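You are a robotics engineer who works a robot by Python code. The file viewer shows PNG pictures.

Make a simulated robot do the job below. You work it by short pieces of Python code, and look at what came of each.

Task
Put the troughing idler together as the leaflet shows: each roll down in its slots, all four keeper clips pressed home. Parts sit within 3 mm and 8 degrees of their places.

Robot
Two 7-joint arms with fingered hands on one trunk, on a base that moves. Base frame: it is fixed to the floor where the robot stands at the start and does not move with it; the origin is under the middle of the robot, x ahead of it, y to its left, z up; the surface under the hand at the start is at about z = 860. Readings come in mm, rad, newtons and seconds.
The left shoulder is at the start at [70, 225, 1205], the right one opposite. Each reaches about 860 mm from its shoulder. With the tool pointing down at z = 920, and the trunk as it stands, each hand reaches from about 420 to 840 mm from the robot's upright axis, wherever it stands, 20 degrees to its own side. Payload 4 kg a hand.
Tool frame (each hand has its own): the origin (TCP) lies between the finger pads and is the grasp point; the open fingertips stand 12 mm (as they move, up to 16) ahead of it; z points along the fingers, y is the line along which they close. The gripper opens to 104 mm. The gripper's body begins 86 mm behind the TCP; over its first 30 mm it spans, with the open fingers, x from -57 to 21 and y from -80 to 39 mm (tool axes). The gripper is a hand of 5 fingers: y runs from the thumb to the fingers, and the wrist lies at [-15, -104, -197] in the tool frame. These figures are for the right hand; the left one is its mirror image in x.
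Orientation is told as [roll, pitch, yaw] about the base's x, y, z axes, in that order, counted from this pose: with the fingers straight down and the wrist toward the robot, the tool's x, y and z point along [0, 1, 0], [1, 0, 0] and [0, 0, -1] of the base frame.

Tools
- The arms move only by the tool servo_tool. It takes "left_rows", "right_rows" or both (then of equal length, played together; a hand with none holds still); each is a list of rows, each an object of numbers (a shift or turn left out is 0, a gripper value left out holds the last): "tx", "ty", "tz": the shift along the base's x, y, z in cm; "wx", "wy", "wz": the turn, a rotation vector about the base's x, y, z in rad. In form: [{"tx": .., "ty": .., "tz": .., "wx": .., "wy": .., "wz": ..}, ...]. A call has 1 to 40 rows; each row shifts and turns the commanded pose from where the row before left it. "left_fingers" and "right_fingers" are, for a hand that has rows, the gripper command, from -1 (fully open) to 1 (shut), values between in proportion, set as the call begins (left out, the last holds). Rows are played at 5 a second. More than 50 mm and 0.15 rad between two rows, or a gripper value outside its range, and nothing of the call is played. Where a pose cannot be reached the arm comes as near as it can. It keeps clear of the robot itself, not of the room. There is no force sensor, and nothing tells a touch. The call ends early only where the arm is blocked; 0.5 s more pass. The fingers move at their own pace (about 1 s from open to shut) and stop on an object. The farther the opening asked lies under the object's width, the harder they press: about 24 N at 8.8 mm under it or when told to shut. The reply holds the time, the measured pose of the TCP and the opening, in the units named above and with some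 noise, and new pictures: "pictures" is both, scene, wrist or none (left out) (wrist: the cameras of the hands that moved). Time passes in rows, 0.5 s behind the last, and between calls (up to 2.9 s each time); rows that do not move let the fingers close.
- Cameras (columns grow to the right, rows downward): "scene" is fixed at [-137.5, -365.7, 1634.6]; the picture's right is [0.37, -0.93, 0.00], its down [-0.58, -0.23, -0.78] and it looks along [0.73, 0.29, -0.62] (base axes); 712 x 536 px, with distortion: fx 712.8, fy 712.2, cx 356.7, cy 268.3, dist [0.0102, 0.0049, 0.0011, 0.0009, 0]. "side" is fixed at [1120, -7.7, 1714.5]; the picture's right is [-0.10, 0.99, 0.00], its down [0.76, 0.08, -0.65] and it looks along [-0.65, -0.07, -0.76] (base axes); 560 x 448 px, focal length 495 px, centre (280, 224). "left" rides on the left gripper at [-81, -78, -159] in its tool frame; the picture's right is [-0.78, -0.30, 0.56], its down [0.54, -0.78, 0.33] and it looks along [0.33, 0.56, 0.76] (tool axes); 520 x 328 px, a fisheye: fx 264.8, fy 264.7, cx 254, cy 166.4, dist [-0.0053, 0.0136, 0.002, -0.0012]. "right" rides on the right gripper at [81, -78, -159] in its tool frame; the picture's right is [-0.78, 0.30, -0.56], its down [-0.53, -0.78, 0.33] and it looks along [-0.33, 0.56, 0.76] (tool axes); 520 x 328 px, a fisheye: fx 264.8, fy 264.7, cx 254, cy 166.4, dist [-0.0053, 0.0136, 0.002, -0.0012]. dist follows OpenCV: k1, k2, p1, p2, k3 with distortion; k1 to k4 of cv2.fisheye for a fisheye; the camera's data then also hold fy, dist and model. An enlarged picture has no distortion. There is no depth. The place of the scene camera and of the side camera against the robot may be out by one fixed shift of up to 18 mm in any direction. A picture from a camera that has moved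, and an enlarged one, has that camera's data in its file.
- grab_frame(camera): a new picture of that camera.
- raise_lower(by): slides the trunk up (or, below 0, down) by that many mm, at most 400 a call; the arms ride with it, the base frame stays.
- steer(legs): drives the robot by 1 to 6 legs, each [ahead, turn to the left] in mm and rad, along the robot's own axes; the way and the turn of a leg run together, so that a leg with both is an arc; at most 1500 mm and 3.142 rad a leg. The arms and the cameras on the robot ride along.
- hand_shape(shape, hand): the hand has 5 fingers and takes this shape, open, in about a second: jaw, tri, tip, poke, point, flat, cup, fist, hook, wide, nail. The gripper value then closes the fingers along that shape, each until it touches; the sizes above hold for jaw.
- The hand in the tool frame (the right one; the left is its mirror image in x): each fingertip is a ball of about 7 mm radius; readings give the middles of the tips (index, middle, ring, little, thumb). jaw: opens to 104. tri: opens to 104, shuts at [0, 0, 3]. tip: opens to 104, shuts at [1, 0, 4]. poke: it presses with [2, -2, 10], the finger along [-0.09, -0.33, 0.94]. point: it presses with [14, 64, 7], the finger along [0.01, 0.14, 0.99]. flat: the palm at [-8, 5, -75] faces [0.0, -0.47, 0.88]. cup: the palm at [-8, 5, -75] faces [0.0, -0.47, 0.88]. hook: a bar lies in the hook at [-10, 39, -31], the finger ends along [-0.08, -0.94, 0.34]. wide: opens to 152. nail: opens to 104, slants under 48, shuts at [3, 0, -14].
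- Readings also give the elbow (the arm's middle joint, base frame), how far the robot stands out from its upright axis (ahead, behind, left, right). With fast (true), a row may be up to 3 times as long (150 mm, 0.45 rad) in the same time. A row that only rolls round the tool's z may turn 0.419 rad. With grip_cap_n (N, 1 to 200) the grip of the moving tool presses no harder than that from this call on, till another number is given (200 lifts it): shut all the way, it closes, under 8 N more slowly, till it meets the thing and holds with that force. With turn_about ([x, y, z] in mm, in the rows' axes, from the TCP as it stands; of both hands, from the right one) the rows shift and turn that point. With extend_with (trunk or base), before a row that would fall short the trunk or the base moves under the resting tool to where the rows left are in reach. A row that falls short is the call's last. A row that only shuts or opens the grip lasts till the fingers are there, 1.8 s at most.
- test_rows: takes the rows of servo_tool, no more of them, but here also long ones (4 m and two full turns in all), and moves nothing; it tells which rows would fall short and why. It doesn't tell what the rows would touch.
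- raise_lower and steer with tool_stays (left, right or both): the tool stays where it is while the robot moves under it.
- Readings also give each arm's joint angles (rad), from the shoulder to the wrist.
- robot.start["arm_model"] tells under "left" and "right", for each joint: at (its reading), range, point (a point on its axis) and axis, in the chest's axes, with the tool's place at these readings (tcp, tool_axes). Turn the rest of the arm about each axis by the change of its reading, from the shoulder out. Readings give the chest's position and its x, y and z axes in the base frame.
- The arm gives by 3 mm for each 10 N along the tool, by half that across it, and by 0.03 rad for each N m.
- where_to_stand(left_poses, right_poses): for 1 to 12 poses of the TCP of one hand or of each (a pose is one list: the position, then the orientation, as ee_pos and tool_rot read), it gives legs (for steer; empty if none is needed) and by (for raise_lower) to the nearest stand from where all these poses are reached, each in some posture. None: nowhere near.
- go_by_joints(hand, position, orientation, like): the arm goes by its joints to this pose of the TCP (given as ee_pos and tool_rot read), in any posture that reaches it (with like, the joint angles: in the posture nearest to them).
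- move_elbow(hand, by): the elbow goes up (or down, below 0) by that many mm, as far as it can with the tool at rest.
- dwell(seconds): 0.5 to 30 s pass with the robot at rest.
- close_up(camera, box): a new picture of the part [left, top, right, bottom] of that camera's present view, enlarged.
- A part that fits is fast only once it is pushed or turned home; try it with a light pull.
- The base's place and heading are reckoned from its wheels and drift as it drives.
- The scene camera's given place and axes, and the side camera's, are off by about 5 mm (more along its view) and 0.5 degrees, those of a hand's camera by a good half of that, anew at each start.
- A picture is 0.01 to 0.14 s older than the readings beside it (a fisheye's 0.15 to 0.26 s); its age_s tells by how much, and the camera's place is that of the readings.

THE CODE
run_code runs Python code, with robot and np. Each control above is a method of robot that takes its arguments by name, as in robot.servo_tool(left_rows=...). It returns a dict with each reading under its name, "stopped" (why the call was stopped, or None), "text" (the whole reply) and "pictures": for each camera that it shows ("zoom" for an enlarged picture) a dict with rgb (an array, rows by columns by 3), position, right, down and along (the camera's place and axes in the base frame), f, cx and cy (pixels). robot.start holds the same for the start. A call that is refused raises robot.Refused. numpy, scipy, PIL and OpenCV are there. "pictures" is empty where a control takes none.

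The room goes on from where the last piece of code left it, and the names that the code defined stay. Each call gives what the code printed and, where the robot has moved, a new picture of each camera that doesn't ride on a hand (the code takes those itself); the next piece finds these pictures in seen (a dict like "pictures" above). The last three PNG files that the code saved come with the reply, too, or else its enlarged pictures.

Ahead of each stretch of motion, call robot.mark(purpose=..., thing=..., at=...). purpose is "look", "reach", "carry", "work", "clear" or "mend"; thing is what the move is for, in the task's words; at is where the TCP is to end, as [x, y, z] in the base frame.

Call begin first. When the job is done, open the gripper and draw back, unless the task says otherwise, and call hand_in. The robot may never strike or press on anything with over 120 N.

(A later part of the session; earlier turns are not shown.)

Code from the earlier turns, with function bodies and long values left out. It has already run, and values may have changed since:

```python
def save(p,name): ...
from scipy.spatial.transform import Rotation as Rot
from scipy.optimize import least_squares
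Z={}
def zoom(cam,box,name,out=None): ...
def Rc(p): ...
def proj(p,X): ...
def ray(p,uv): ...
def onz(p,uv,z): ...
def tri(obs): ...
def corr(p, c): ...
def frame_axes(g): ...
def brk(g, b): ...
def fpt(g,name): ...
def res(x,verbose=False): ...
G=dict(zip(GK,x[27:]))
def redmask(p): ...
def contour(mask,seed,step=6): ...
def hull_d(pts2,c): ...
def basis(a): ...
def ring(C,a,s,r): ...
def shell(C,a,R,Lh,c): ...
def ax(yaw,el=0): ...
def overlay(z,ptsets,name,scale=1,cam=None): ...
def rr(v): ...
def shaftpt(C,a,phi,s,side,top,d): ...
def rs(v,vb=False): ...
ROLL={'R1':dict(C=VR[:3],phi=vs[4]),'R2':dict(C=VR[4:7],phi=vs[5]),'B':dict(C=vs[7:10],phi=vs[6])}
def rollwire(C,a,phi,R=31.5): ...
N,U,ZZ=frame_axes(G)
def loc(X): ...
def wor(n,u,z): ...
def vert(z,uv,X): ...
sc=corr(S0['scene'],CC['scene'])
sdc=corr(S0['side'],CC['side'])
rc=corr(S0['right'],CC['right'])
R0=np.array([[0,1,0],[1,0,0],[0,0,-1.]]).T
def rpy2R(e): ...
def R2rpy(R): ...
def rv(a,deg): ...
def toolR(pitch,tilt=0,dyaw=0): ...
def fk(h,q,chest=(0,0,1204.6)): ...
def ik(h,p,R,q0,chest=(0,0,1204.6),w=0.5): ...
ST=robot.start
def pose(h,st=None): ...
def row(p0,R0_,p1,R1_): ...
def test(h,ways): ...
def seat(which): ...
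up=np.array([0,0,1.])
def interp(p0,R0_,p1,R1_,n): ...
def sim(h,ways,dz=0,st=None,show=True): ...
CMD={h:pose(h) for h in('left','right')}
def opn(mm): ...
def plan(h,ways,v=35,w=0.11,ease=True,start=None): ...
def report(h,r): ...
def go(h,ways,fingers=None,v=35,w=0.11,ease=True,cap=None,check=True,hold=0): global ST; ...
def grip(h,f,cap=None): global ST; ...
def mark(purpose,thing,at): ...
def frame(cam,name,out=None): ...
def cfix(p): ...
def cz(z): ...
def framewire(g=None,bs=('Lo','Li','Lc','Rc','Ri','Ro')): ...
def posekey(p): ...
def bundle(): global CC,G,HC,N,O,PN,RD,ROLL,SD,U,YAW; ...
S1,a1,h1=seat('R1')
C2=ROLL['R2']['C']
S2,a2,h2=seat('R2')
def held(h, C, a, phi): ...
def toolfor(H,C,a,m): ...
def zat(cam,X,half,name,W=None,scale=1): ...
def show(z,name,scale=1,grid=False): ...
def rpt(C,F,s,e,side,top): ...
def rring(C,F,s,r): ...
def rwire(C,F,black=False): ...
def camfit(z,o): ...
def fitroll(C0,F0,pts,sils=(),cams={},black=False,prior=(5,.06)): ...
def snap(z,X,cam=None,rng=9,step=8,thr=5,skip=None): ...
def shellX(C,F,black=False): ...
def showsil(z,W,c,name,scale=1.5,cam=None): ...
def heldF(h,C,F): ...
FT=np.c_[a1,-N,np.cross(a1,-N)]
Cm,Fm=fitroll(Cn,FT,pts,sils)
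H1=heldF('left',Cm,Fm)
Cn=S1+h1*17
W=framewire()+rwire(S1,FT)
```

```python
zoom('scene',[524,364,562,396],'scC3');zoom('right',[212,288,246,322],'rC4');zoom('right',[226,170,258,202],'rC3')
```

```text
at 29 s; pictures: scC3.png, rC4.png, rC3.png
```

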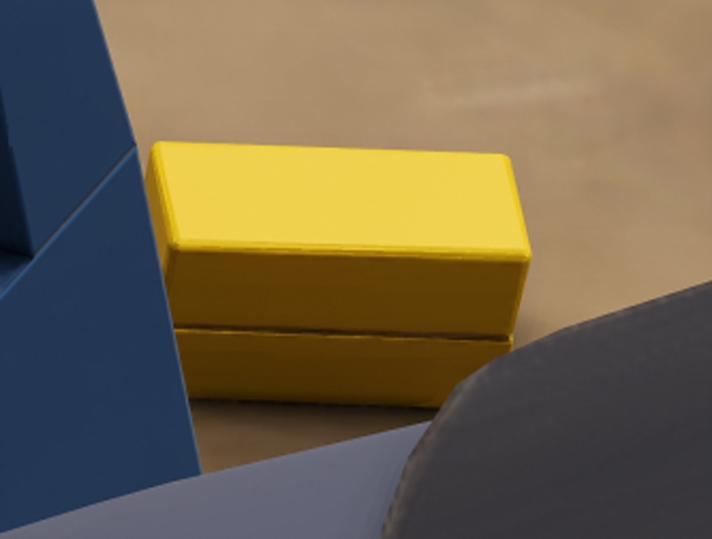

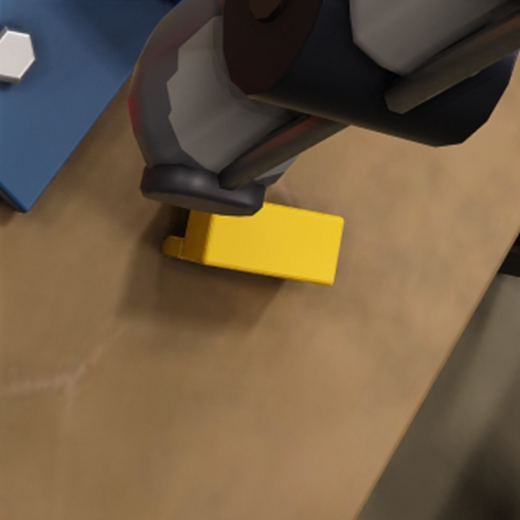

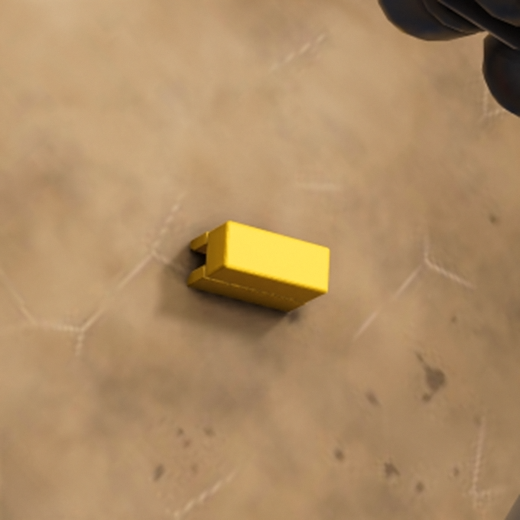

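```python
KO={1:[('scC1','t',[(175,267),(399,138),(493,207),(269,336)]),('scC1','b',[(247,485),(472,352),(149,414)]),('scC1','m',[(254,413),(480,288)]),('sdC12','t',[(378,225),(471,134),(505,161),(413,252)]),('sdC12','b',[(427,287),(518,195)]),('rC','t',[(146,76),(209,52),(226,81),(163,106)])],
2:[('scC2','t',[(200,135),(531,175),(537,260),(203,223)]),('scC2','b',[(168,366),(502,409)]),('scC2','m',[(184,299),(517,339)]),('sdC12','t',[(49,232),(178,222),(172,269),(41,279)]),('sdC12','b',[(62,313),(191,303)])],
3:[('scC3','t',[(153,141),(511,154),(532,259),(173,247)]),('sdC3','t',[(141,163),(401,116),(404,200),(144,249)]),('sdC3','b',[(183,332),(437,285)]),('sdC3','m',[(163,291),(421,245)]),('rC3','t',[(228,221),(330,248),(327,294),(223,267)])],
4:[('sdC4','t',[(173,145),(162,212)]),('sdC4','b',[(193,302)]),('rC4','t',[(344,217),(333,285),(202,264)])]}
def clipcorners(c,yaw,d,lvl):
    e=np.array([np.cos(yaw),np.sin(yaw),0]); w=np.array([-e[1],e[0],0]); z={'t':d[2],'m':d[3],'b':0}[lvl]; W_=d[1] if lvl=='t' else d[4]
    return np.array([c+e*i*d[0]/2+w*j*W_/2+up*z for i,j in((1,1),(1,-1),(-1,-1),(-1,1))])
init=[]
for k in KO:
    z,l,c=KO[k][0] if k<4 else KO[k][2]
    Q=np.array([onz(cz(z),q,882) for q in c]); 
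    if k<4: e=Q[1]-Q[0]; init+=[*Q.mean(0)[:2],np.arctan2(e[1],e[0])]
    else: e=Q[1]-Q[2]; init+=[*((Q[0]+Q[2])/2)[:2],np.arctan2(e[1],e[0])]
kk=sorted({(k,o[0]) for k in KO for o in KO[k]})
def fc(v):
    d=v[13:18]; r=[]; off={k:v[18+2*i:20+2*i] for i,k in enumerate(kk)}
    for k in KO:
        c=np.r_[v[3*k-3:3*k-1],v[12]]
        for z,l,pts in KO[k]:
            q=proj(cz(z),clipcorners(c,v[3*k-1],d,l))+off[(k,z)]
            for uv in pts: e=q-uv; r+=list(e[np.linalg.norm(e,axis=1).argmin()]/1.5)
    for k in kk: r+=list(off[k]/(Z[k[1]]['f']*(0.0005 if Z[k[1]]['cam']!='right' else 0.002)))
    return np.array(r)
s=least_squares(fc,np.r_[init,860,32,14,22,10,14,np.zeros(2*len(kk))],x_scale='jac'); v=s.x; print(s.cost,len(s.fun),'z',v[12],'dims',v[13:18]); KD=v[13:18]; KZ=v[12]
CL={k:dict(c=np.r_[v[3*k-3:3*k-1],v[12]],yaw=v[3*k-1]) for k in KO}
for k in CL: print(k,CL[k]['c'],loc(CL[k]['c']),np.degrees(CL[k]['yaw']))
print({k:v[18+2*i:20+2*i].round(1) for i,k in enumerate(kk)})
# groove width from clip 1's end face
p=cz('scC1'); e=np.array([np.cos(CL[1]['yaw']),np.sin(CL[1]['yaw']),0]); w=np.array([-e[1],e[0],0])
for uv in[(163,346),(184,363),(229,398),(254,413),(222,465),(173,424),(149,414),(247,485),(222,440),(178,404)]:
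    o,d=ray(p,uv); X=o+d*((CL[1]['c']-e*KD[0]/2-o)@e)/(d@e)-CL[1]['c']; print(uv,round(X@w,1),round(X[2],1))
```

```text
25.847203769212697 130 z 859.6133158070968 dims [31.658 12.728 19.335  9.095 12.797]
1 [ 720.183 -283.106  859.613] [ 221.887 -130.218  859.613] -31.6967103857532
2 [ 743.987 -361.072  859.613] [ 270.126 -195.931  859.613] -79.36961538392151
3 [ 609.472 -360.203  859.613] [ 142.885 -239.578  859.613] -71.54340643634706
4 [ 393.543 -415.169  859.613] [ -42.735 -362.833  859.613] -79.74896877763275
{(1, 'rC'): array([1.6, 0.3]), (1, 'scC1'): array([-1.5, -0.3]), (1, 'sdC12'): array([-0.1, -0.3]), (2, 'scC2'): array([-1. , -1.5]), (2, 'sdC12'): array([-0.2, -0.1]), (3, 'rC3'): array([0.9, 2.3]), (3, 'scC3'): array([-0.1, -1. ]), (3, 'sdC3'): array([0.3, 0.8]), (4, 'rC4'): array([0.4, 2.8]), (4, 'sdC4'): array([0.5, 3.1])}
(163, 346) 6.4 9.0
(184, 363) 3.5 8.8
(229, 398) -2.6 8.7
(254, 413) -5.9 9.1
(222, 465) -3.1 0.1
(173, 424) 3.6 0.6
(149, 414) 6.8 -0.4
(247, 485) -6.5 -0.0
(222, 440) -2.6 3.1
(178, 404) 3.4 3.4
at 29 s; pictures: none, as the robot has not moved
```

```python
F2=np.c_[U,rv(U,np.degrees(ROLL['R2']['phi']))@up,np.cross(U,rv(U,np.degrees(ROLL['R2']['phi']))@up)]
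Rg2=toolR(17); pre2=C2-Rg2[:,2]*70
ch=np.array(ST['chest position'])
for seed in ([1.1,.6,1.3,2.1,-.9,-1.6,-1.1],[1.1,.6,-1.3,2.1,.9,-1.6,1.1],[.5,1.3,-.8,2.3,1.2,-1.3,1.2],[.2,1.7,-.3,2.3,1.5,-1.1,1.2]):
    q,e=ik('right',pre2,Rg2,np.array(seed),ch); print(q.round(2),round(e,1),fk('right',q,ch)[2][3].round())
    for pp,RR in[(C2,Rg2),(C2+up*100+N*25,toolR(8)),(S2+h2*60-N*20,toolR(-40,-20)),(S2,toolR(-40,-20))]:
        q,e=ik('right',pp,RR,q,ch); print('    ',q.round(2),round(e,1),fk('right',q,ch)[2][3].round())
print(ST['right_joint angles'],ST['right_ee_pos'])
X,e=tri([(sc,(634,153)),(sdc,(1,331))]);print(loc(X),e)
zoom('scene',[380,60,712,330],'a'); zoom('right',[170,0,380,170],'b')
```

```text
[ 2.38 -0.4   2.57  2.5  -1.24 -0.94 -1.64] 82.5 [ 297. -106. 1416.]
     [ 2.08 -0.4   2.57  2.49 -0.96 -1.09 -1.84] 87.2 [ 349. -106. 1341.]
     [ 2.51 -0.4   2.57  2.51 -1.26 -0.91 -1.66] 87.9 [ 268. -106. 1443.]
     [ 2.16 -0.4   2.57  2.51 -0.15 -1.59 -2.68] 98.3 [ 337. -106. 1363.]
     [ 1.95 -0.4   2.57  2.43  0.03 -1.64 -2.66] 82.8 [ 365. -106. 1301.]
[ 1.08  0.92 -1.14  2.48  1.06 -1.88  1.72] 0.0 [ 266. -476. 1112.]
     [ 0.93  0.92 -1.29  2.49  0.8  -1.79  1.75] 0.0 [ 248. -476. 1081.]
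     [ 1.55  0.91 -1.53  2.51  1.15 -1.78  1.88] 10.6 [ 289. -474. 1201.]
     [ 1.07  0.86 -1.43  2.49 -0.2  -2.01  1.2 ] 0.0 [ 274. -463. 1097.]
     [ 0.97  0.96 -1.51  2.39 -0.32 -1.83  1.32] 0.0 [ 243. -484. 1090.]
[ 0.91  0.85 -0.95  2.48  1.   -2.    1.64] 0.0 [ 260. -463. 1073.]
     [ 0.75  0.88 -1.1   2.49  0.74 -1.87  1.66] 0.0 [ 232. -467. 1047.]
     [ 1.44  0.91 -1.41  2.51  1.12 -1.85  1.85] 10.6 [ 289. -473. 1178.]
     [ 1.07  0.86 -1.43  2.49 -0.2  -2.01  1.2 ] 0.0 [ 274. -463. 1097.]
     [ 0.97  0.96 -1.51  2.39 -0.32 -1.83  1.32] 0.0 [ 243. -484. 1090.]
[ 0.9   0.85 -0.94  2.48  0.99 -2.01  1.64] 0.0 [ 259. -462. 1070.]
     [ 0.74  0.87 -1.09  2.49  0.74 -1.88  1.66] 0.0 [ 231. -467. 1045.]
     [ 1.43  0.91 -1.4   2.51  1.12 -1.85  1.85] 10.6 [ 289. -472. 1177.]
     [ 1.07  0.86 -1.43  2.49 -0.2  -2.01  1.2 ] 0.0 [ 274. -463. 1097.]
     [ 0.97  0.96 -1.51  2.39 -0.32 -1.83  1.32] 0.0 [ 243. -484. 1090.]
[-0.141, 2.182, 0.387, 2.297, 1.585, -0.932, 1.075] [440.9, -267.2, 1133.3]
[ 380.015 -208.73  1125.536] [1.3, 1.3]
at 29 s; pictures: a.png, b.png
```

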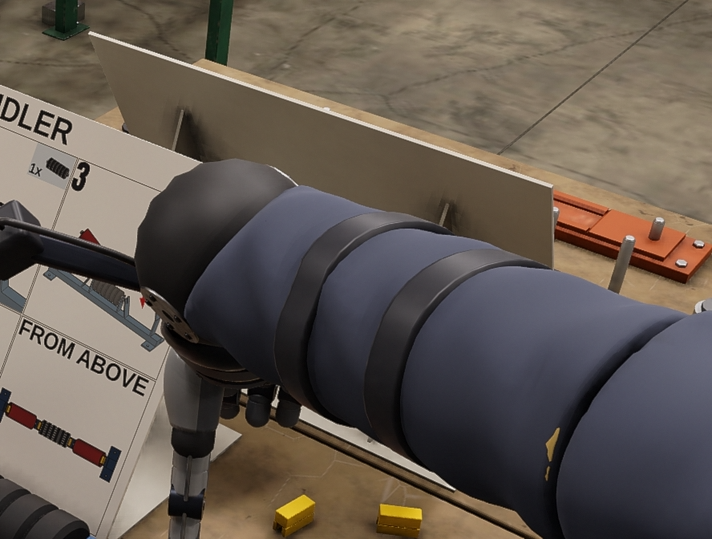

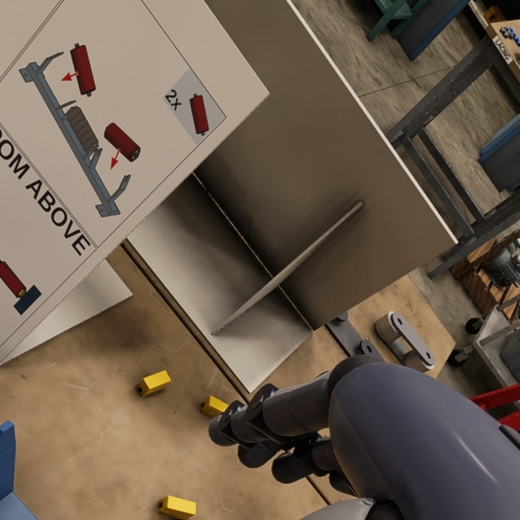

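```python
p,R=CMD['left']
ways=[(p-R[:,2]*45+h1*2,R),(p-R[:,2]*85+h1*25,toolR(-62,16)),(wor(-125,40,1005),toolR(-20,5)),(wor(-140,-110,1000),toolR(10)),(pre2,Rg2),(C2,Rg2),(C2+up*90+N*25,toolR(8)),(S2+h2*60-N*20,toolR(-40,-20)),(S2,toolR(-40,-20))]
sim('left',ways); print(test('left',ways)['text'])
def clipR(k,flip=False,lean=0):
    y=np.degrees(CL[k]['yaw'])+(180 if flip else 0); return rv([0,0,1],y)@rv([1,0,0],lean)@R0
K={k:CL[k]['c']+up*19 for k in CL}
def clipseat(b):
    T,a,n,h=brk(G,b); return T+h*10,a,h
print('right')
for k,fl,ln,b,tl in((4,True,0,'Lo',20),(1,False,12,'Lc',0),(3,False,0,'Rc',0),(2,False,20,'Ro',-20),(4,False,20,'Ro',-20)):
    R_=clipR(k,fl,ln); print(k,'wrist',loc(K[k]+R_@[-15,-104,-197]).round(),'cam',loc(K[k]+R_@[81,-78,-159]).round())
    q=np.array([1.,.9,-1.1,2.,1.,-1.6,1.])
    for pp,RR in[(K[k]+up*70,R_),(K[k],R_),(clipseat(b)[0]+clipseat(b)[2]*40,toolR(0,tl+ln)),(clipseat(b)[0],toolR(0,tl+ln))]:
        q,e=ik('right',pp,RR,q,ch); print('    ',q.round(2),round(e,1),fk('right',q,ch)[2][3].round())
```

```text
[571.  95. 999.] err 0.0 [ 0.83  0.87 -1.47  2.01 -1.21 -0.87  1.75] elbow [ 242.  465. 1053.] wrist [372. 193. 976.]
[ 532.   96. 1034.] err 0.0 [ 0.89  0.93 -1.45  2.27 -0.82 -0.98  1.48] elbow [ 238.  479. 1072.] wrist [ 326.  183. 1038.]
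[ 449.   -8. 1005.] err 0.0 [ 1.07  0.41 -1.32  2.34  0.24 -1.72  1.17] elbow [ 347.  340. 1060.] wrist [ 293.   49. 1155.]
[ 385. -144. 1000.] err 0.0 [ 1.09 -0.14 -1.18  1.85  0.66 -1.98  1.2 ] elbow [ 363.  161. 1062.] wrist [ 326. -108. 1212.]
[ 358. -178.  964.] err 0.0 [ 1.03 -0.24 -1.23  1.7   0.68 -1.96  1.22] elbow [ 347.  129. 1048.] wrist [ 323. -150. 1183.]
[ 339. -171.  897.] err 0.0 [ 0.92 -0.17 -1.36  1.74  0.59 -1.86  1.27] elbow [ 331.  149. 1014.] wrist [ 304. -143. 1116.]
[ 362. -179.  987.] err 0.0 [ 1.07 -0.23 -1.26  1.81  0.59 -1.97  1.27] elbow [ 353.  132. 1058.] wrist [ 295. -140. 1197.]
[ 480. -236. 1037.] err 0.0 [ 1.07 -0.1  -1.48  1.8  -0.22 -1.47  1.66] elbow [ 358.  171. 1048.] wrist [ 299. -127. 1111.]
[ 493. -262.  981.] err 0.0 [ 1.   -0.15 -1.56  1.61 -0.31 -1.35  1.76] elbow [ 344.  155. 1030.] wrist [ 311. -153. 1054.]
every row is in reach
left fingertips at the last pose, as now bent (base frame): [[518.0, -271.0, 996.0], [524.0, -255.0, 991.0], [527.0, -238.0, 988.0], [523.0, -218.0, 990.0], [463.0, -261.0, 952.0]]
right
4 wrist [  22. -446. 1076.] cam [ -75. -471. 1038.]
     [ 0.79  1.45 -0.89  1.66  2.13 -1.5  -1.62] 0.0 [ 120. -551. 1175.]
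     [ 0.69  1.39 -0.95  1.59  2.09 -1.38 -1.73] 0.0 [ 128. -547. 1155.]
     [ 1.26 -0.17 -0.94  1.24  0.37 -1.65  1.44] 0.0 [ 382. -151. 1117.]
     [ 1.21 -0.2  -0.98  1.18  0.33 -1.57  1.46] 0.0 [ 376. -144. 1102.]
1 wrist [ 108. -162. 1068.] cam [ 156.  -68. 1051.]
     [ 1.15  0.65 -1.05  1.28  0.69 -1.24  1.19] 0.0 [ 325. -411. 1103.]
     [ 1.06  0.62 -1.08  1.21  0.62 -1.11  1.22] 0.0 [ 319. -403. 1075.]
     [ 1.22  0.3  -1.15  1.76  0.6  -1.74  1.55] 0.0 [ 375. -306. 1101.]
     [ 1.15  0.32 -1.19  1.75  0.54 -1.67  1.58] 0.0 [ 367. -310. 1081.]
3 wrist [  67. -167. 1076.] cam [ 159. -128. 1038.]
     [ 1.13  0.75 -1.08  1.5   0.59 -1.89  1.74] 0.0 [ 306. -436. 1105.]
     [ 1.03  0.72 -1.12  1.44  0.54 -1.76  1.8 ] 0.0 [ 299. -430. 1078.]
     [ 1.21  0.7  -1.12  2.08  0.74 -1.85  1.42] 0.0 [ 321. -424. 1118.]
     [ 1.13  0.71 -1.17  2.07  0.67 -1.78  1.45] 0.0 [ 312. -427. 1101.]
2 wrist [ 148. -146. 1059.] cam [ 250. -117. 1056.]
     [ 1.22  0.53 -1.1   1.01  0.46 -1.49  1.9 ] 0.0 [ 352. -375. 1113.]
     [ 1.14  0.48 -1.12  0.91  0.42 -1.35  1.96] 0.0 [ 348. -362. 1086.]
     [ 1.27  1.24 -0.99  2.25  1.06 -1.67  1.21] 0.0 [ 193. -531. 1179.]
     [ 1.18  1.31 -1.04  2.27  0.99 -1.54  1.22] 0.0 [ 169. -539. 1176.]
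4 wrist [-165. -313. 1059.] cam [ -62. -284. 1056.]
     [ 0.88  1.56 -1.2   2.45  0.63 -1.62  2.48] 0.0 [  94. -554. 1195.]
     [ 0.75  1.47 -1.32  2.35  0.43 -1.53  2.59] 0.0 [ 111. -551. 1170.]
     [ 1.31  1.25 -1.04  2.25  1.06 -1.65  1.22] 0.0 [ 192. -532. 1183.]
     [ 1.22  1.32 -1.08  2.27  0.99 -1.53  1.23] 0.0 [ 169. -540. 1179.]
at 29 s; pictures: scene, side
```

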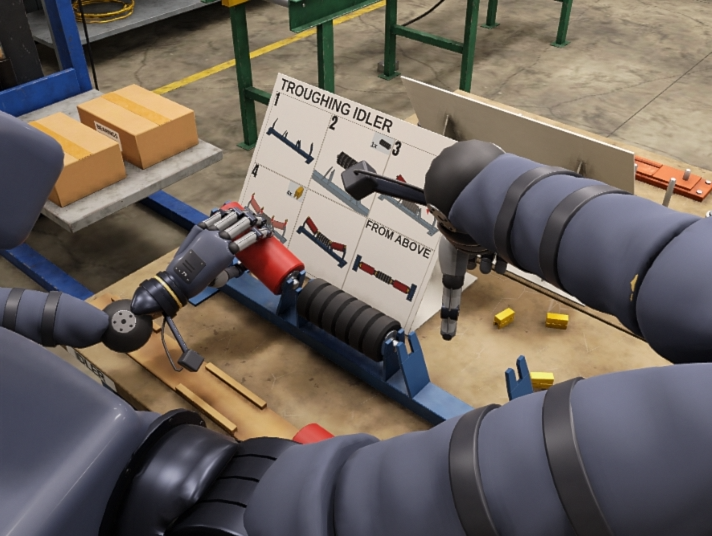

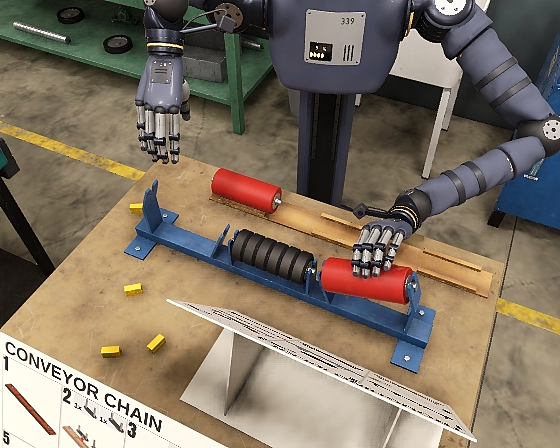

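```python
print('Ro knee',loc(tri([(cz('sdRo'),(211,255)),(cz('rRo'),(366,111))])[0]),'Ro foot',loc(onz(cz('sdRo'),(262,409),889)),'beam end',loc(onz(cz('sdRo'),(153,368),889)))
print('Lo knee',loc(tri([(cz('scLo'),(302,198)),(cz('lLo'),(189,286))])[0]))
print('stand foot',onz(sdc,(47,277),0),'teal',tri([(sdc,(12,150)),(rc,(378,305))]))
def two(lw,rw,lf=None,rf=None,v=35,w=.12,run=True):
    global ST
    lr,lo_=plan('left',lw,v,w); rr_,ro_=plan('right',rw,v,w); n=max(len(lr),len(rr_)); z=[dict(tx=0.)]
    lr=lr+z*(n-len(lr)); rr_=rr_+z*(n-len(rr_))
    t=robot.test_rows(left_rows=lr,right_rows=rr_)['text']; print(len(lo_),len(ro_),t)
    if not run or not t.startswith('every row'): return lo_,ro_
    kw=dict(left_rows=lr,right_rows=rr_)
    if lf is not None: kw['left_fingers']=lf
    if rf is not None: kw['right_fingers']=rf
    r=robot.servo_tool(**kw); ST=r; CMD['left']=lo_[-1]; CMD['right']=ro_[-1]; report('left',r); report('right',r)
    if r['stopped']: print(r['text'])
R4=clipR(4,True,0)
p,R=CMD['left']
lw=[(p-R[:,2]*45+h1*4,R),(p-R[:,2]*88+h1*25,toolR(-62,16)),(wor(-130,50,1000),toolR(-22,5)),(wor(-142,-100,992),toolR(9)),(pre2,Rg2)]
rw=[(wor(-48,-330,1120),rv([0,0,1],45)@R0),(K[4]+up*165,rv([0,0,1],85)@R0),(K[4]+up*90,R4)]
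lo_,ro_=two(lw,rw,run=False)
for p_,R_ in lo_[::2]: print('L',loc(p_).round(),'idx',loc(p_+R_@[-6,50,4]).round(),'lit',loc(p_+R_@[43,50,-15]).round(),'th',loc(p_+R_@[0,-50,4]).round(),'cam',loc(p_+R_@[-81,-78,-159]).round())
for p_,R_ in ro_[::2]: print('R',loc(p_).round(),'lit',loc(p_+R_@[-43,35,-15]).round(),'th',loc(p_+R_@[0,-32,4]).round(),'cam',loc(p_+R_@[81,-78,-159]).round())
sim('right',rw)
zoom('side',[0,100,160,300],'a');zoom('right',[230,230,420,327],'b')
```

```text
Ro knee [  20.28  -275.17   968.199] Ro foot [  18.189 -276.738  889.   ] beam end [  18.915 -320.417  889.   ]
Lo knee [-19.956 275.865 969.834]
stand foot [   52.18  -1097.086    -0.   ] teal (array([ 443.245, -601.85 , 1058.508]), [12.2, 12.2])
18 17 every row is in reach
left fingertips at the last pose, as now bent (base frame): [[383.0, -194.0, 951.0], [389.0, -177.0, 950.0], [396.0, -162.0, 954.0], [402.0, -148.0, 967.0], [321.0, -165.0, 972.0]]
right fingertips at the last pose, as now bent (base frame): [[377.0, -359.0, 966.0], [394.0, -355.0, 965.0], [410.0, -352.0, 969.0], [425.0, -351.0, 988.0], [404.0, -473.0, 967.0]]
L [-12. 182. 986.] idx [   8.  160. 1027.] lit [  -9.  204. 1050.] th [-26. 199. 941.] cam [-189.  114.  941.]
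L [ -62.  171. 1017.] idx [ -40.  151. 1058.] lit [ -57.  195. 1080.] th [-77. 187. 972.] cam [-239.  100.  979.]
L [ -99.  155. 1033.] idx [ -68.  140. 1069.] lit [ -83.  185. 1092.] th [-123.  166.  990.] cam [-274.   71. 1036.]
L [-115.  124. 1021.] idx [ -77.  112. 1051.] lit [ -90.  158. 1073.] th [-149.  131.  984.] cam [-282.   34. 1066.]
L [-124.   82. 1006.] idx [ -79.   73. 1028.] lit [ -88.  120. 1050.] th [-165.   86.  978.] cam [-273.  -10. 1092.]
L [-133.   36.  999.] idx [ -84.   29. 1010.] lit [ -90.   76. 1032.] th [-179.   37.  979.] cam [-256.  -54. 1119.]
L [-136.  -26.  996.] idx [-86. -32. 996.] lit [ -88.   16. 1017.] th [-186.  -26.  988.] cam [-228. -111. 1146.]
L [-141.  -91.  993.] idx [-92. -97. 982.] lit [ -89.  -48. 1001.] th [-191.  -91.  995.] cam [-197. -173. 1161.]
L [-152. -141.  971.] idx [-105. -147.  954.] lit [-100.  -98.  972.] th [-201. -141.  981.] cam [-184. -222. 1145.]
R [ -48. -216. 1133.] lit [   1. -243. 1148.] th [ -78. -227. 1129.] cam [-150. -169. 1292.]
R [ -49. -256. 1132.] lit [   4. -273. 1147.] th [ -76. -274. 1128.] cam [-158. -231. 1291.]
R [ -49. -295. 1128.] lit [   6. -299. 1143.] th [ -71. -318. 1124.] cam [-162. -295. 1287.]
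R [ -49. -323. 1122.] lit [   6. -315. 1137.] th [ -65. -351. 1118.] cam [-158. -349. 1281.]
R [ -47. -340. 1113.] lit [   5. -320. 1128.] th [ -56. -371. 1109.] cam [-147. -391. 1272.]
R [ -44. -354. 1091.] lit [   1. -322. 1106.] th [ -47. -386. 1087.] cam [-131. -426. 1250.]
R [ -43. -362. 1058.] lit [  -6. -321. 1073.] th [ -38. -394. 1054.] cam [-111. -452. 1217.]
R [ -43. -363. 1010.] lit [ -16. -314. 1025.] th [ -31. -392. 1006.] cam [ -88. -466. 1169.]
R [ -43. -363.  969.] lit [ -23. -311.  984.] th [ -27. -391.  965.] cam [ -75. -471. 1128.]
[ 399. -382. 1120.] err 0.0 [ 0.7   1.82 -0.47  2.02  2.15 -1.13 -0.51] elbow [  40. -547. 1271.] wrist [ 336. -467. 1317.]
[ 394. -415. 1044.] err 0.0 [ 0.68  1.57 -0.57  1.74  2.21 -1.5  -1.29] elbow [  93. -555. 1206.] wrist [ 399. -521. 1241.]
[ 394. -415.  969.] err 0.0 [ 0.62  1.43 -0.63  1.67  2.11 -1.57 -1.57] elbow [ 118. -550. 1168.] wrist [ 427. -515. 1166.]
at 29 s; pictures: scene, side, a.png, b.png
```

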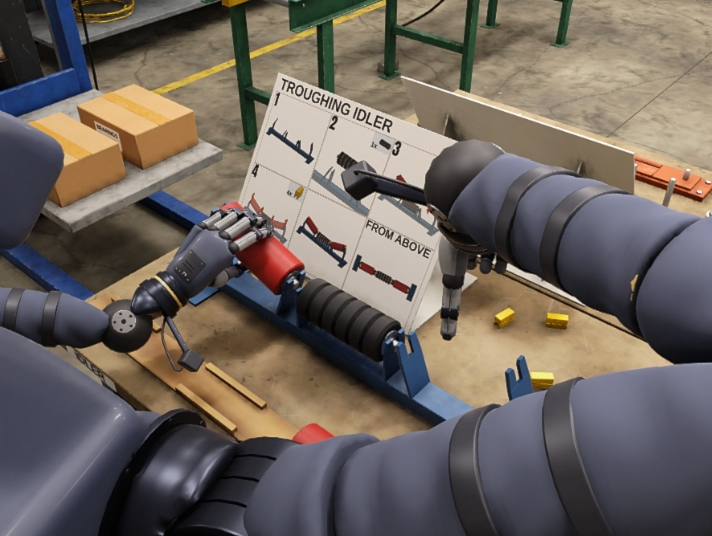

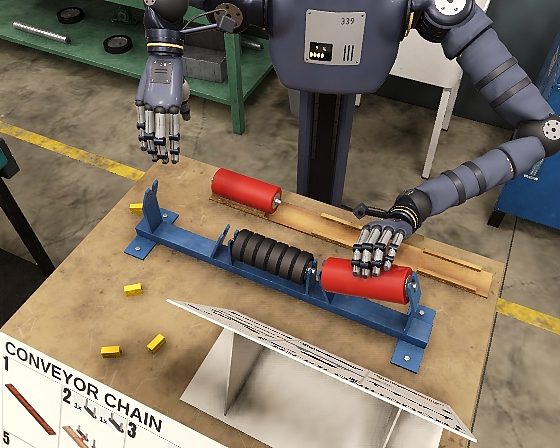

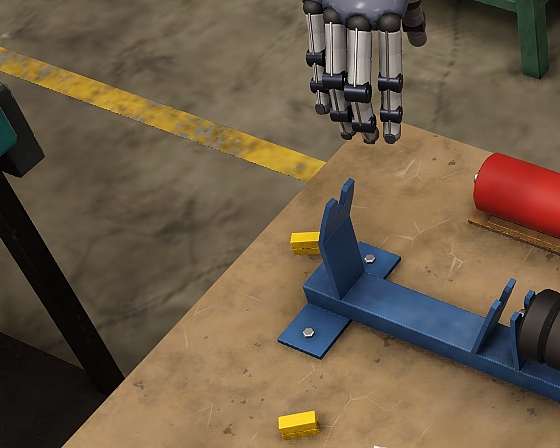

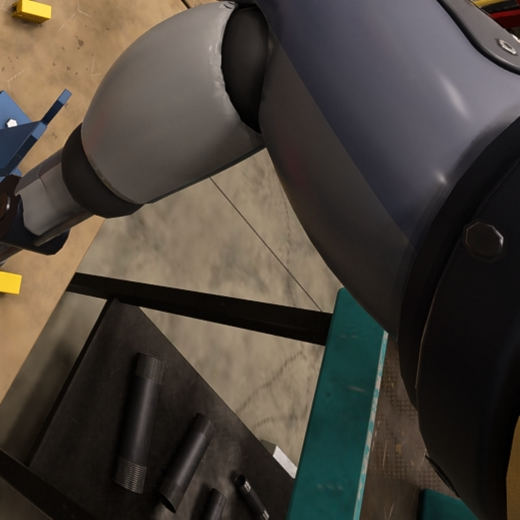

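```python
for z in(700,800,900,1000): print(z,onz(cz('a'),(16,140),z).round(),onz(cz('a'),(45,157),z).round(),onz(cz('a'),(5,85),z).round(),'|',onz(cz('b'),(340,288),z).round(),onz(cz('b'),(386,335),z).round(),onz(cz('b'),(290,518),z).round())
for a_,b_ in(((45,157),(333,314)),((20,177),(327,345)),((5,85),(340,288)),((16,140),(340,288))): print(tri([(cz('a'),a_),(cz('b'),b_)]))
```

```text
700 [ 106. -940.  700.] [ 133. -887.  700.] [   -2. -1007.   700.] | [  587. -1117.   700.] [  555. -1245.   700.] [  292. -1017.   700.]
800 [ 206. -848.  800.] [ 231. -800.  800.] [ 110. -909.  800.] | [ 549. -959.  800.] [  522. -1066.   800.] [ 304. -876.  800.]
900 [ 307. -756.  900.] [ 329. -713.  900.] [ 221. -810.  900.] | [ 510. -801.  900.] [ 489. -886.  900.] [ 315. -735.  900.]
1000 [ 407. -664. 1000.] [ 427. -626. 1000.] [ 332. -711. 1000.] | [ 472. -643. 1000.] [ 456. -707. 1000.] [ 327. -594. 1000.]
(array([ 445.498, -609.511, 1017.745]), [1.3, 1.3])
(array([ 433.628, -657.388,  979.248]), [1.3, 1.3])
(array([ 448.117, -595.631, 1070.021]), [34.5, 34.5])
(array([ 458.707, -612.27 , 1036.052]), [14.3, 14.3])
at 29 s; pictures: none, as the robot has not moved
```

```python
def az(p,uv): o,v=ray(p,uv); return o[:2],v[:2]/np.linalg.norm(v[:2])
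pa,pb=cz('a'),cz('b')
for ua in((8,195),(60,295),(110,378)):
    o1,d1=az(pa,ua); print(d1)
for ub in((325,328),(200,307),(80,283)):
    o2,d2=az(pb,ub); print(d2)
o1,d1=az(pa,(60,295));o2,d2=az(pb,(200,307)); t=np.linalg.solve(np.c_[d1,-d2],o2-o1); xy=o1+t[0]*d1; print('leg',xy)
for p_,uv in((pa,(5,178)),(pb,(331,328)),(pa,(45,157)),(pa,(5,85)),(pb,(340,288))):
    o,v_=ray(p_,uv); tt=((xy-o[:2])@v_[:2])/(v_[:2]@v_[:2]); print(uv,o+tt*v_)
zoom('side',[0,125,60,215],'c');zoom('right',[300,250,440,327],'d'); frame('right','rr');show('rr','rr.png',2)
```

```text
[-0.716 -0.698]
[-0.711 -0.703]
[-0.711 -0.704]
[ 0.175 -0.985]
[ 0.171 -0.985]
[ 0.175 -0.985]
leg [ 446.388 -677.541]
(5, 178) [ 437.999 -668.833  979.569]
(331, 328) [ 448.968 -677.078  971.109]
(45, 157) [ 412.411 -639.22   985.264]
(5, 85) [ 412.697 -639.58  1072.54 ]
(340, 288) [ 478.418 -669.766  983.326]
at 29 s; pictures: c.png, d.png, rr.png
```

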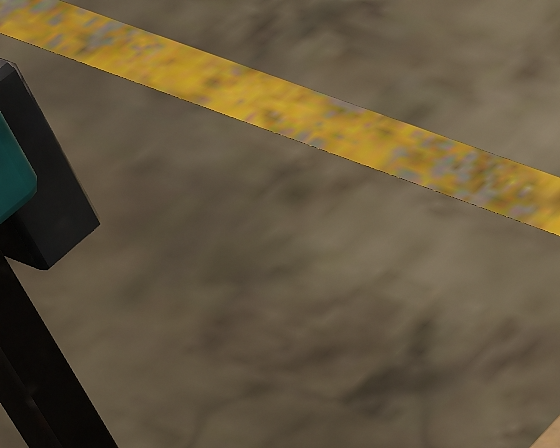

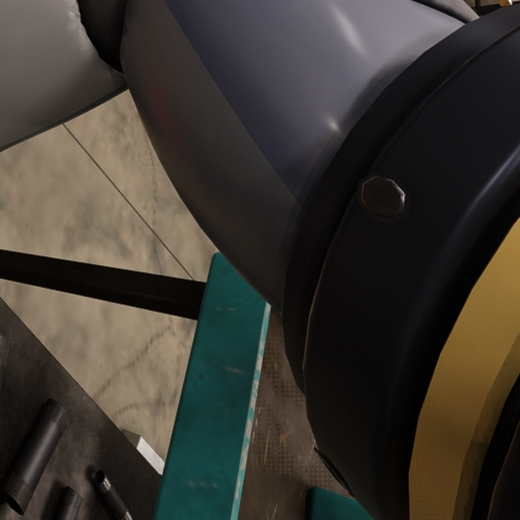

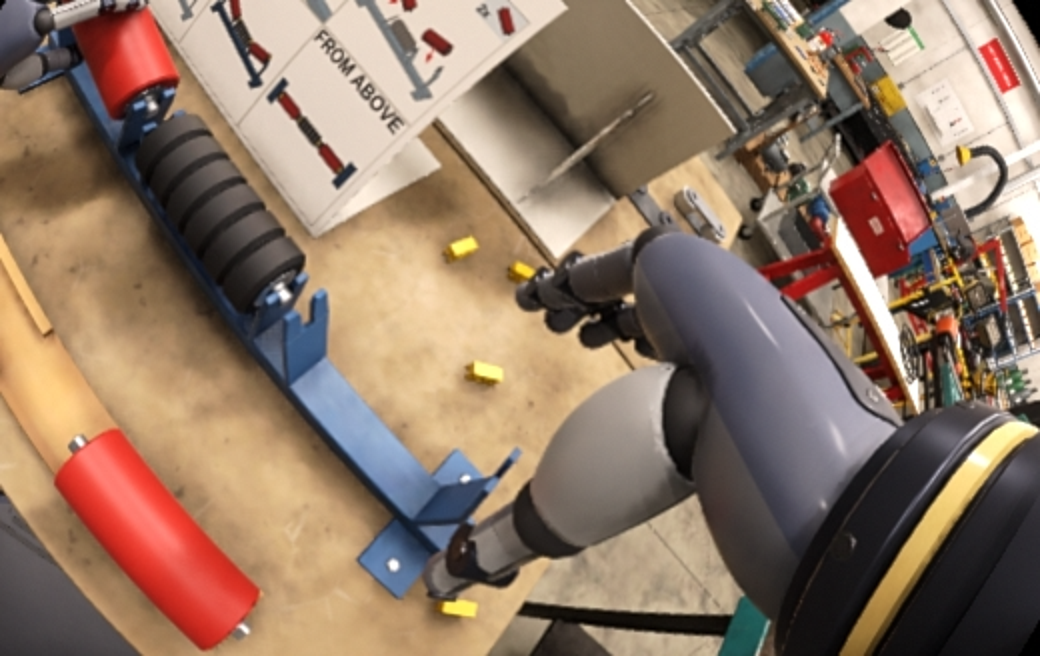

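```python
Z['a0']=Z['b']; Z['d0']=Z['d']
p,R=CMD['left']
mark('clear','left red wing roll',p-R[:,2]*88)
go('left',[(p+h1*1.0,R)],fingers=opn(86),hold=1)
p,R=CMD['left']
lw=[(p-R[:,2]*45+h1*2,R),(p-R[:,2]*88+h1*22,toolR(-62,16)),(wor(-130,50,1000),toolR(-22,5)),(wor(-142,-100,992),toolR(9)),(pre2,Rg2)]
rw=[(np.array([398,-400,1130.]),R0.copy())]
mark('reach','right red wing roll',pre2)
two(lw,rw,rf=opn(56))
frame('left','l7'); overlay('l7',rwire(C2,F2)+framewire(),'l7.png',scale=2)
frame('right','rr2');show('rr2','rr2.png',2)
zat('side',S1,52,'r_sdall',framewire()+rwire(S1,FT))
```

```text
left stopped None t 30.7 pos [612.3  85.6 984.5] loc [ -1.814 182.098 984.5  ] dpos [-0.576 -0.171  0.713] drot [0.148 0.092 0.147] open 86.9
  q [0.866, 0.777, -1.457, 1.831, -1.244, -0.815, 1.838] elbow [260.9, 443.0, 1046.8] chest [0.3, 0.4, 1205.7]
  tips [[-5.6, 48.5, 3.8], [11.5, 49.9, 4.0], [28.4, 50.3, 1.2], [41.9, 49.1, -15.2], [0.8, -50.6, 3.5]]
18 7 every row is in reach
left fingertips at the last pose, as now bent (base frame): [[398.0, -198.0, 946.0], [405.0, -182.0, 946.0], [412.0, -167.0, 949.0], [419.0, -155.0, 964.0], [310.0, -161.0, 976.0]]
right fingertips at the last pose, as now bent (base frame): [[455.0, -394.0, 1128.0], [456.0, -411.0, 1127.0], [456.0, -428.0, 1131.0], [454.0, -443.0, 1150.0], [338.0, -400.0, 1129.0]]
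left stopped None t 34.7 pos [ 356.9 -177.5  964.2] loc [-155.883 -150.638  964.2  ] dpos [-1.058  0.089  0.243] drot [ 0.109 -0.02   0.076] open 86.9
  q [1.419, -0.159, -1.52, 1.702, 1.084, -1.639, 1.485] elbow [388.2, 153.3, 1159.1] chest [0.1, 0.3, 1206.2]
  tips [[-5.6, 50.7, 4.4], [11.5, 49.9, 4.0], [28.4, 50.3, 1.2], [41.9, 49.1, -15.2], [0.8, -50.6, 3.5]]
right stopped None t 34.7 pos [ 397.4 -399.9 1129.7] loc [ -44.142 -347.147 1129.7  ] dpos [-0.6  0.1 -0.3] drot [ 0.057  0.057 -0.   ] open 55.6
  q [0.723, 1.955, -0.463, 2.234, 1.669, -1.047, 0.531] elbow [8.7, -534.6, 1301.1] chest [0.1, 0.3, 1206.2]
  tips [[6.2, 35.2, 3.3], [-9.9, 35.2, 3.4], [-27.4, 36.1, -1.4], [-42.0, 37.0, -11.7], [-0.4, -36.5, 2.9]]
at 35 s; pictures: scene, side, l7.png, rr2.png, r_sdallo.png
```

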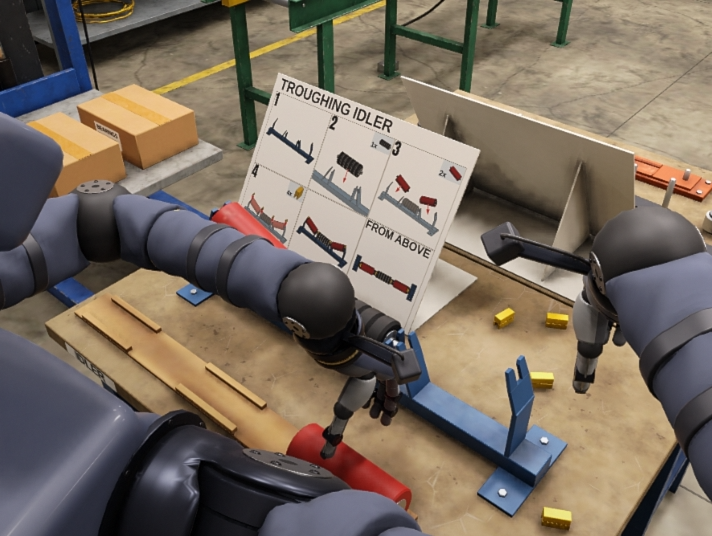

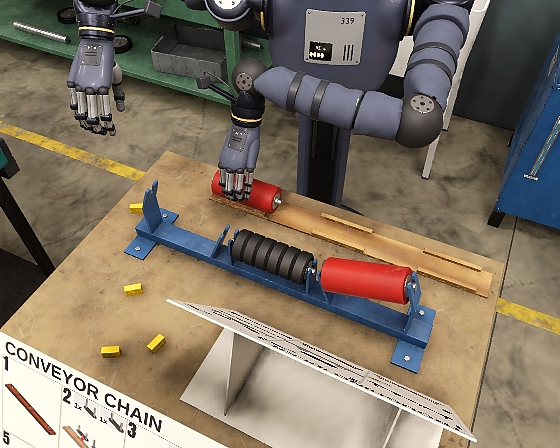

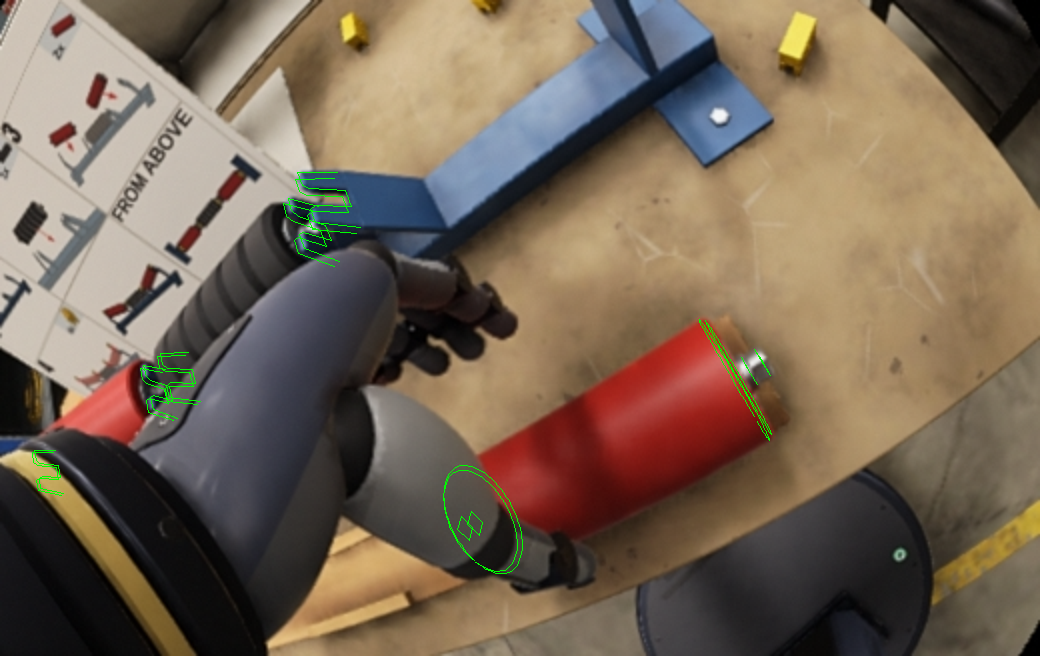

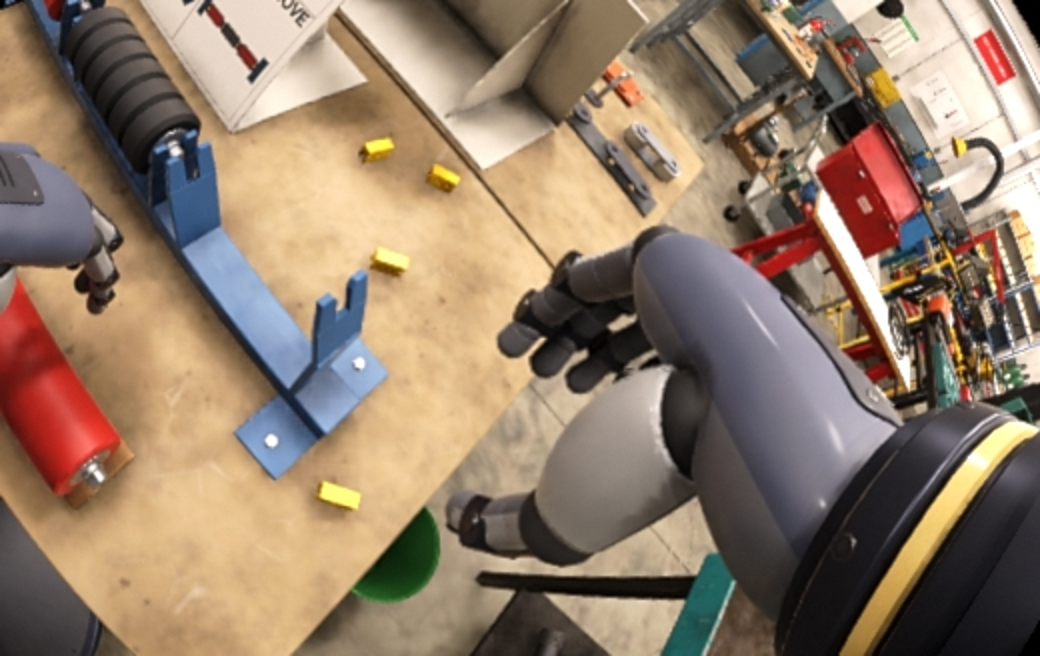

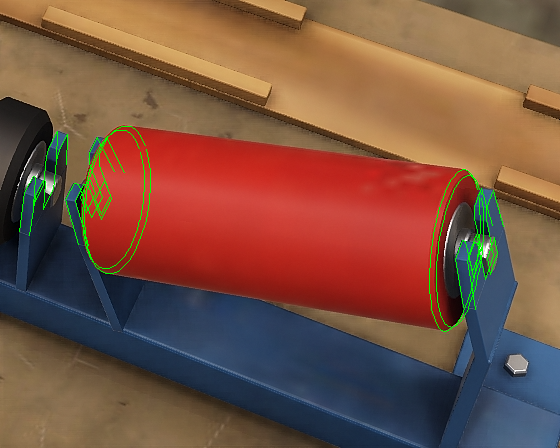

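```python
print('leg foot',onz(cz('rr2'),(240,289),0),'teal corner',tri([(cz('a0'),(340,288)),(cz('rr2'),(355,277))]))
pg2=C2-Rg2[:,2]*1.5-U*1.0
mark('reach','right red wing roll',pg2)
go('left',[(pg2,Rg2)],v=22)
grip('left',1)
frame('left','l8'); overlay('l8',rwire(C2,F2)+framewire(),'l8.png',scale=2)
zat('side',C2+U*83,14,'r_sd',rwire(C2,F2))
H2=heldF('left',C2,F2)
pt,Rt=toolfor(H2,S2+h2*38,a2,-N); print(np.degrees(Rot.from_matrix(Rt@toolR(-40,-20).T).as_rotvec()))
ways=[(pg2+up*50,toolR(14)),(wor(-140,-158,1010),toolR(-5,-7)),(wor(-75,-162,1038),toolR(-28,-16)),(toolfor(H2,S2+h2*60-N*12,a2,-N)[0],Rt),(pt,Rt)]
rows,out=plan('left',ways,35,.12); print(len(rows),robot.test_rows(left_rows=rows)['text'])
for p_,R_ in out[::2]:
    C=p_+R_@H2[0]; a=R_@H2[1][:,0]; print(loc(C).round(),loc(C-a*88).round(),loc(C+a*88).round(),'wrist',loc(p_+R_@[15,-104,-197]).round(),'cam',loc(p_+R_@[-81,-78,-159]).round())
```

```text
leg foot [  519.173 -1067.209     0.   ] teal corner (array([  575.076, -1063.318,   735.507]), [1.8, 1.8])
left stopped None t 36.4 pos [ 339.4 -173.2  898.9] loc [-173.821 -152.365  898.9  ] dpos [ 0.674 -1.288  0.45 ] drot [-0.027  0.088 -0.103] open 86.9
  q [1.292, -0.148, -1.628, 1.731, 0.946, -1.588, 1.538] elbow [380.9, 156.8, 1115.0] chest [0.2, 0.4, 1205.3]
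  tips [[-5.6, 50.7, 4.4], [11.5, 49.9, 4.0], [28.4, 50.3, 1.2], [41.9, 49.1, -15.2], [0.8, -50.6, 3.5]]
left stopped None t 38.3 pos [ 339.1 -173.   898.5] loc [-174.17  -152.275  898.5  ] dpos [ 0.374 -1.088  0.05 ] drot [-0.103 -0.128 -0.161] open 53.6
  q [1.292, -0.148, -1.63, 1.731, 0.946, -1.587, 1.536] elbow [382.9, 157.0, 1115.1] chest [0.3, 0.3, 1205.3]
  tips [[-5.6, 34.6, 3.9], [11.0, 35.0, 3.8], [28.8, 36.3, -0.2], [41.7, 39.3, -12.0], [0.0, -36.9, 2.9]]
[ 0.046  0.006 -0.007]
13 every row is in reach
left fingertips at the last pose, as now bent (base frame): [[523.0, -258.0, 1038.0], [528.0, -243.0, 1032.0], [532.0, -226.0, 1030.0], [534.0, -208.0, 1036.0], [468.0, -249.0, 994.0]]
[-175. -150.  910.] [-175. -238.  910.] [-175.  -62.  910.] wrist [-218. -137. 1130.] cam [-204. -233. 1086.]
[-173. -151.  961.] [-173. -239.  962.] [-173.  -63.  961.] wrist [-235. -135. 1177.] cam [-217. -231. 1135.]
[-148. -156. 1001.] [-148. -244. 1010.] [-148.  -68.  993.] wrist [-257. -123. 1195.] cam [-230. -222. 1167.]
[-119. -159. 1023.] [-119. -246. 1039.] [-119.  -73. 1007.] wrist [-267. -115. 1186.] cam [-233. -215. 1173.]
[ -83. -161. 1036.] [ -83. -246. 1059.] [ -83.  -76. 1013.] wrist [-263. -113. 1161.] cam [-223. -211. 1164.]
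[ -20. -163. 1037.] [ -20. -246. 1067.] [ -20.  -80. 1007.] wrist [-226. -120. 1115.] cam [-182. -215. 1135.]
[   0. -173. 1016.] [   0. -255. 1046.] [  0. -90. 986.] wrist [-207. -130. 1092.] cam [-163. -225. 1113.]
at 38 s; pictures: scene, side, l8.png, r_sdo.png
```

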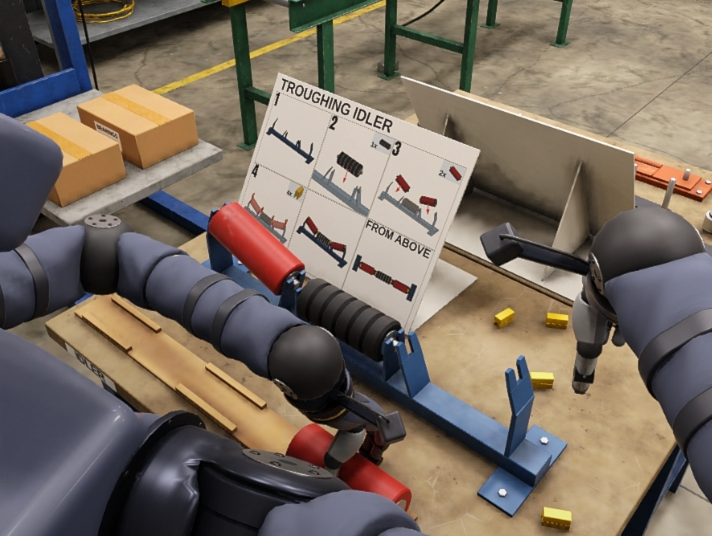

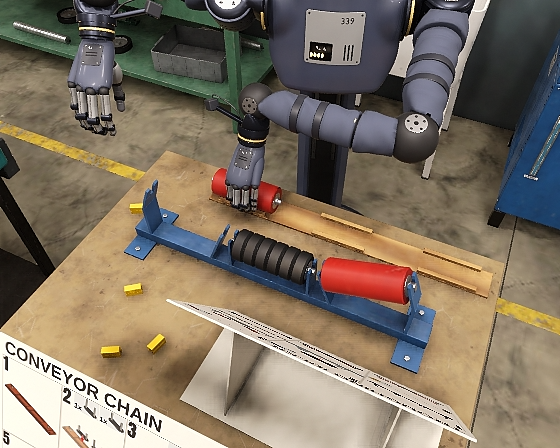

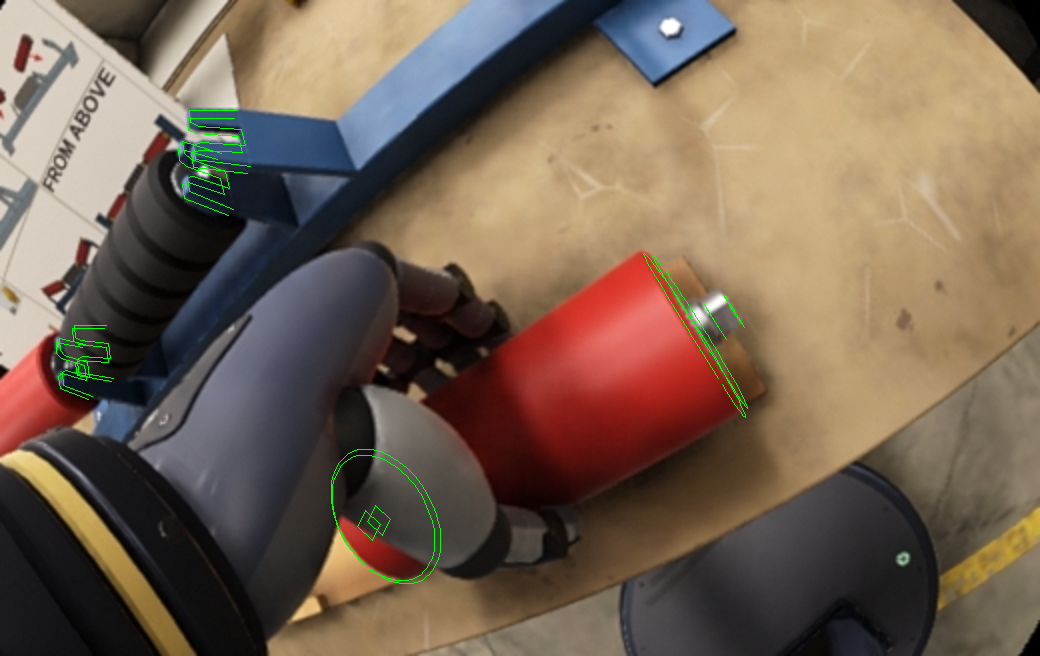

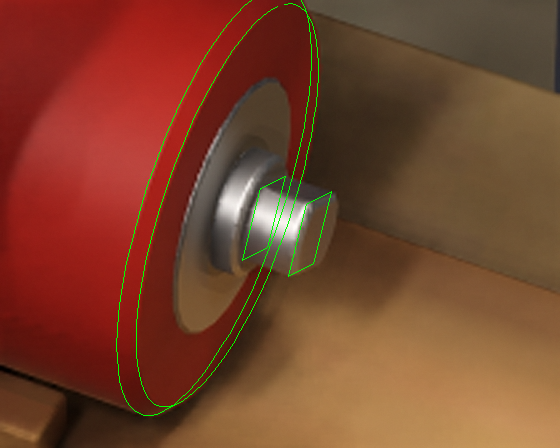

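```python
mark('carry','right red wing roll',pt)
go('left',ways,v=32,w=.11)
FT2=np.c_[a2,-N,np.cross(a2,-N)]; Cn=S2+h2*38; W=framewire()+rwire(Cn,FT2)
zat('scene',Cn,66,'q_scall');zat('side',Cn,50,'q_sdall');zat('right',Cn,70,'q_rall')
```

```text
left stopped None t 41.7 pos [ 494.5 -250.2 1016.4] loc [  -1.987 -173.765 1016.4  ] dpos [-1.199 -0.328 -1.379] drot [ 0.044  0.307 -0.029] open 50.6
  q [1.175, -0.124, -1.604, 1.696, -0.159, -1.417, 1.826] elbow [370.9, 163.8, 1079.3] chest [1.7, -0.3, 1204.9]
  tips [[-6.1, 32.7, 3.3], [11.0, 34.2, 4.3], [26.9, 33.9, 0.2], [41.7, 39.3, -12.0], [-1.3, -38.1, 3.1]]
at 42 s; pictures: scene, side, q_scall.png, q_sdall.png, q_rall.png
```

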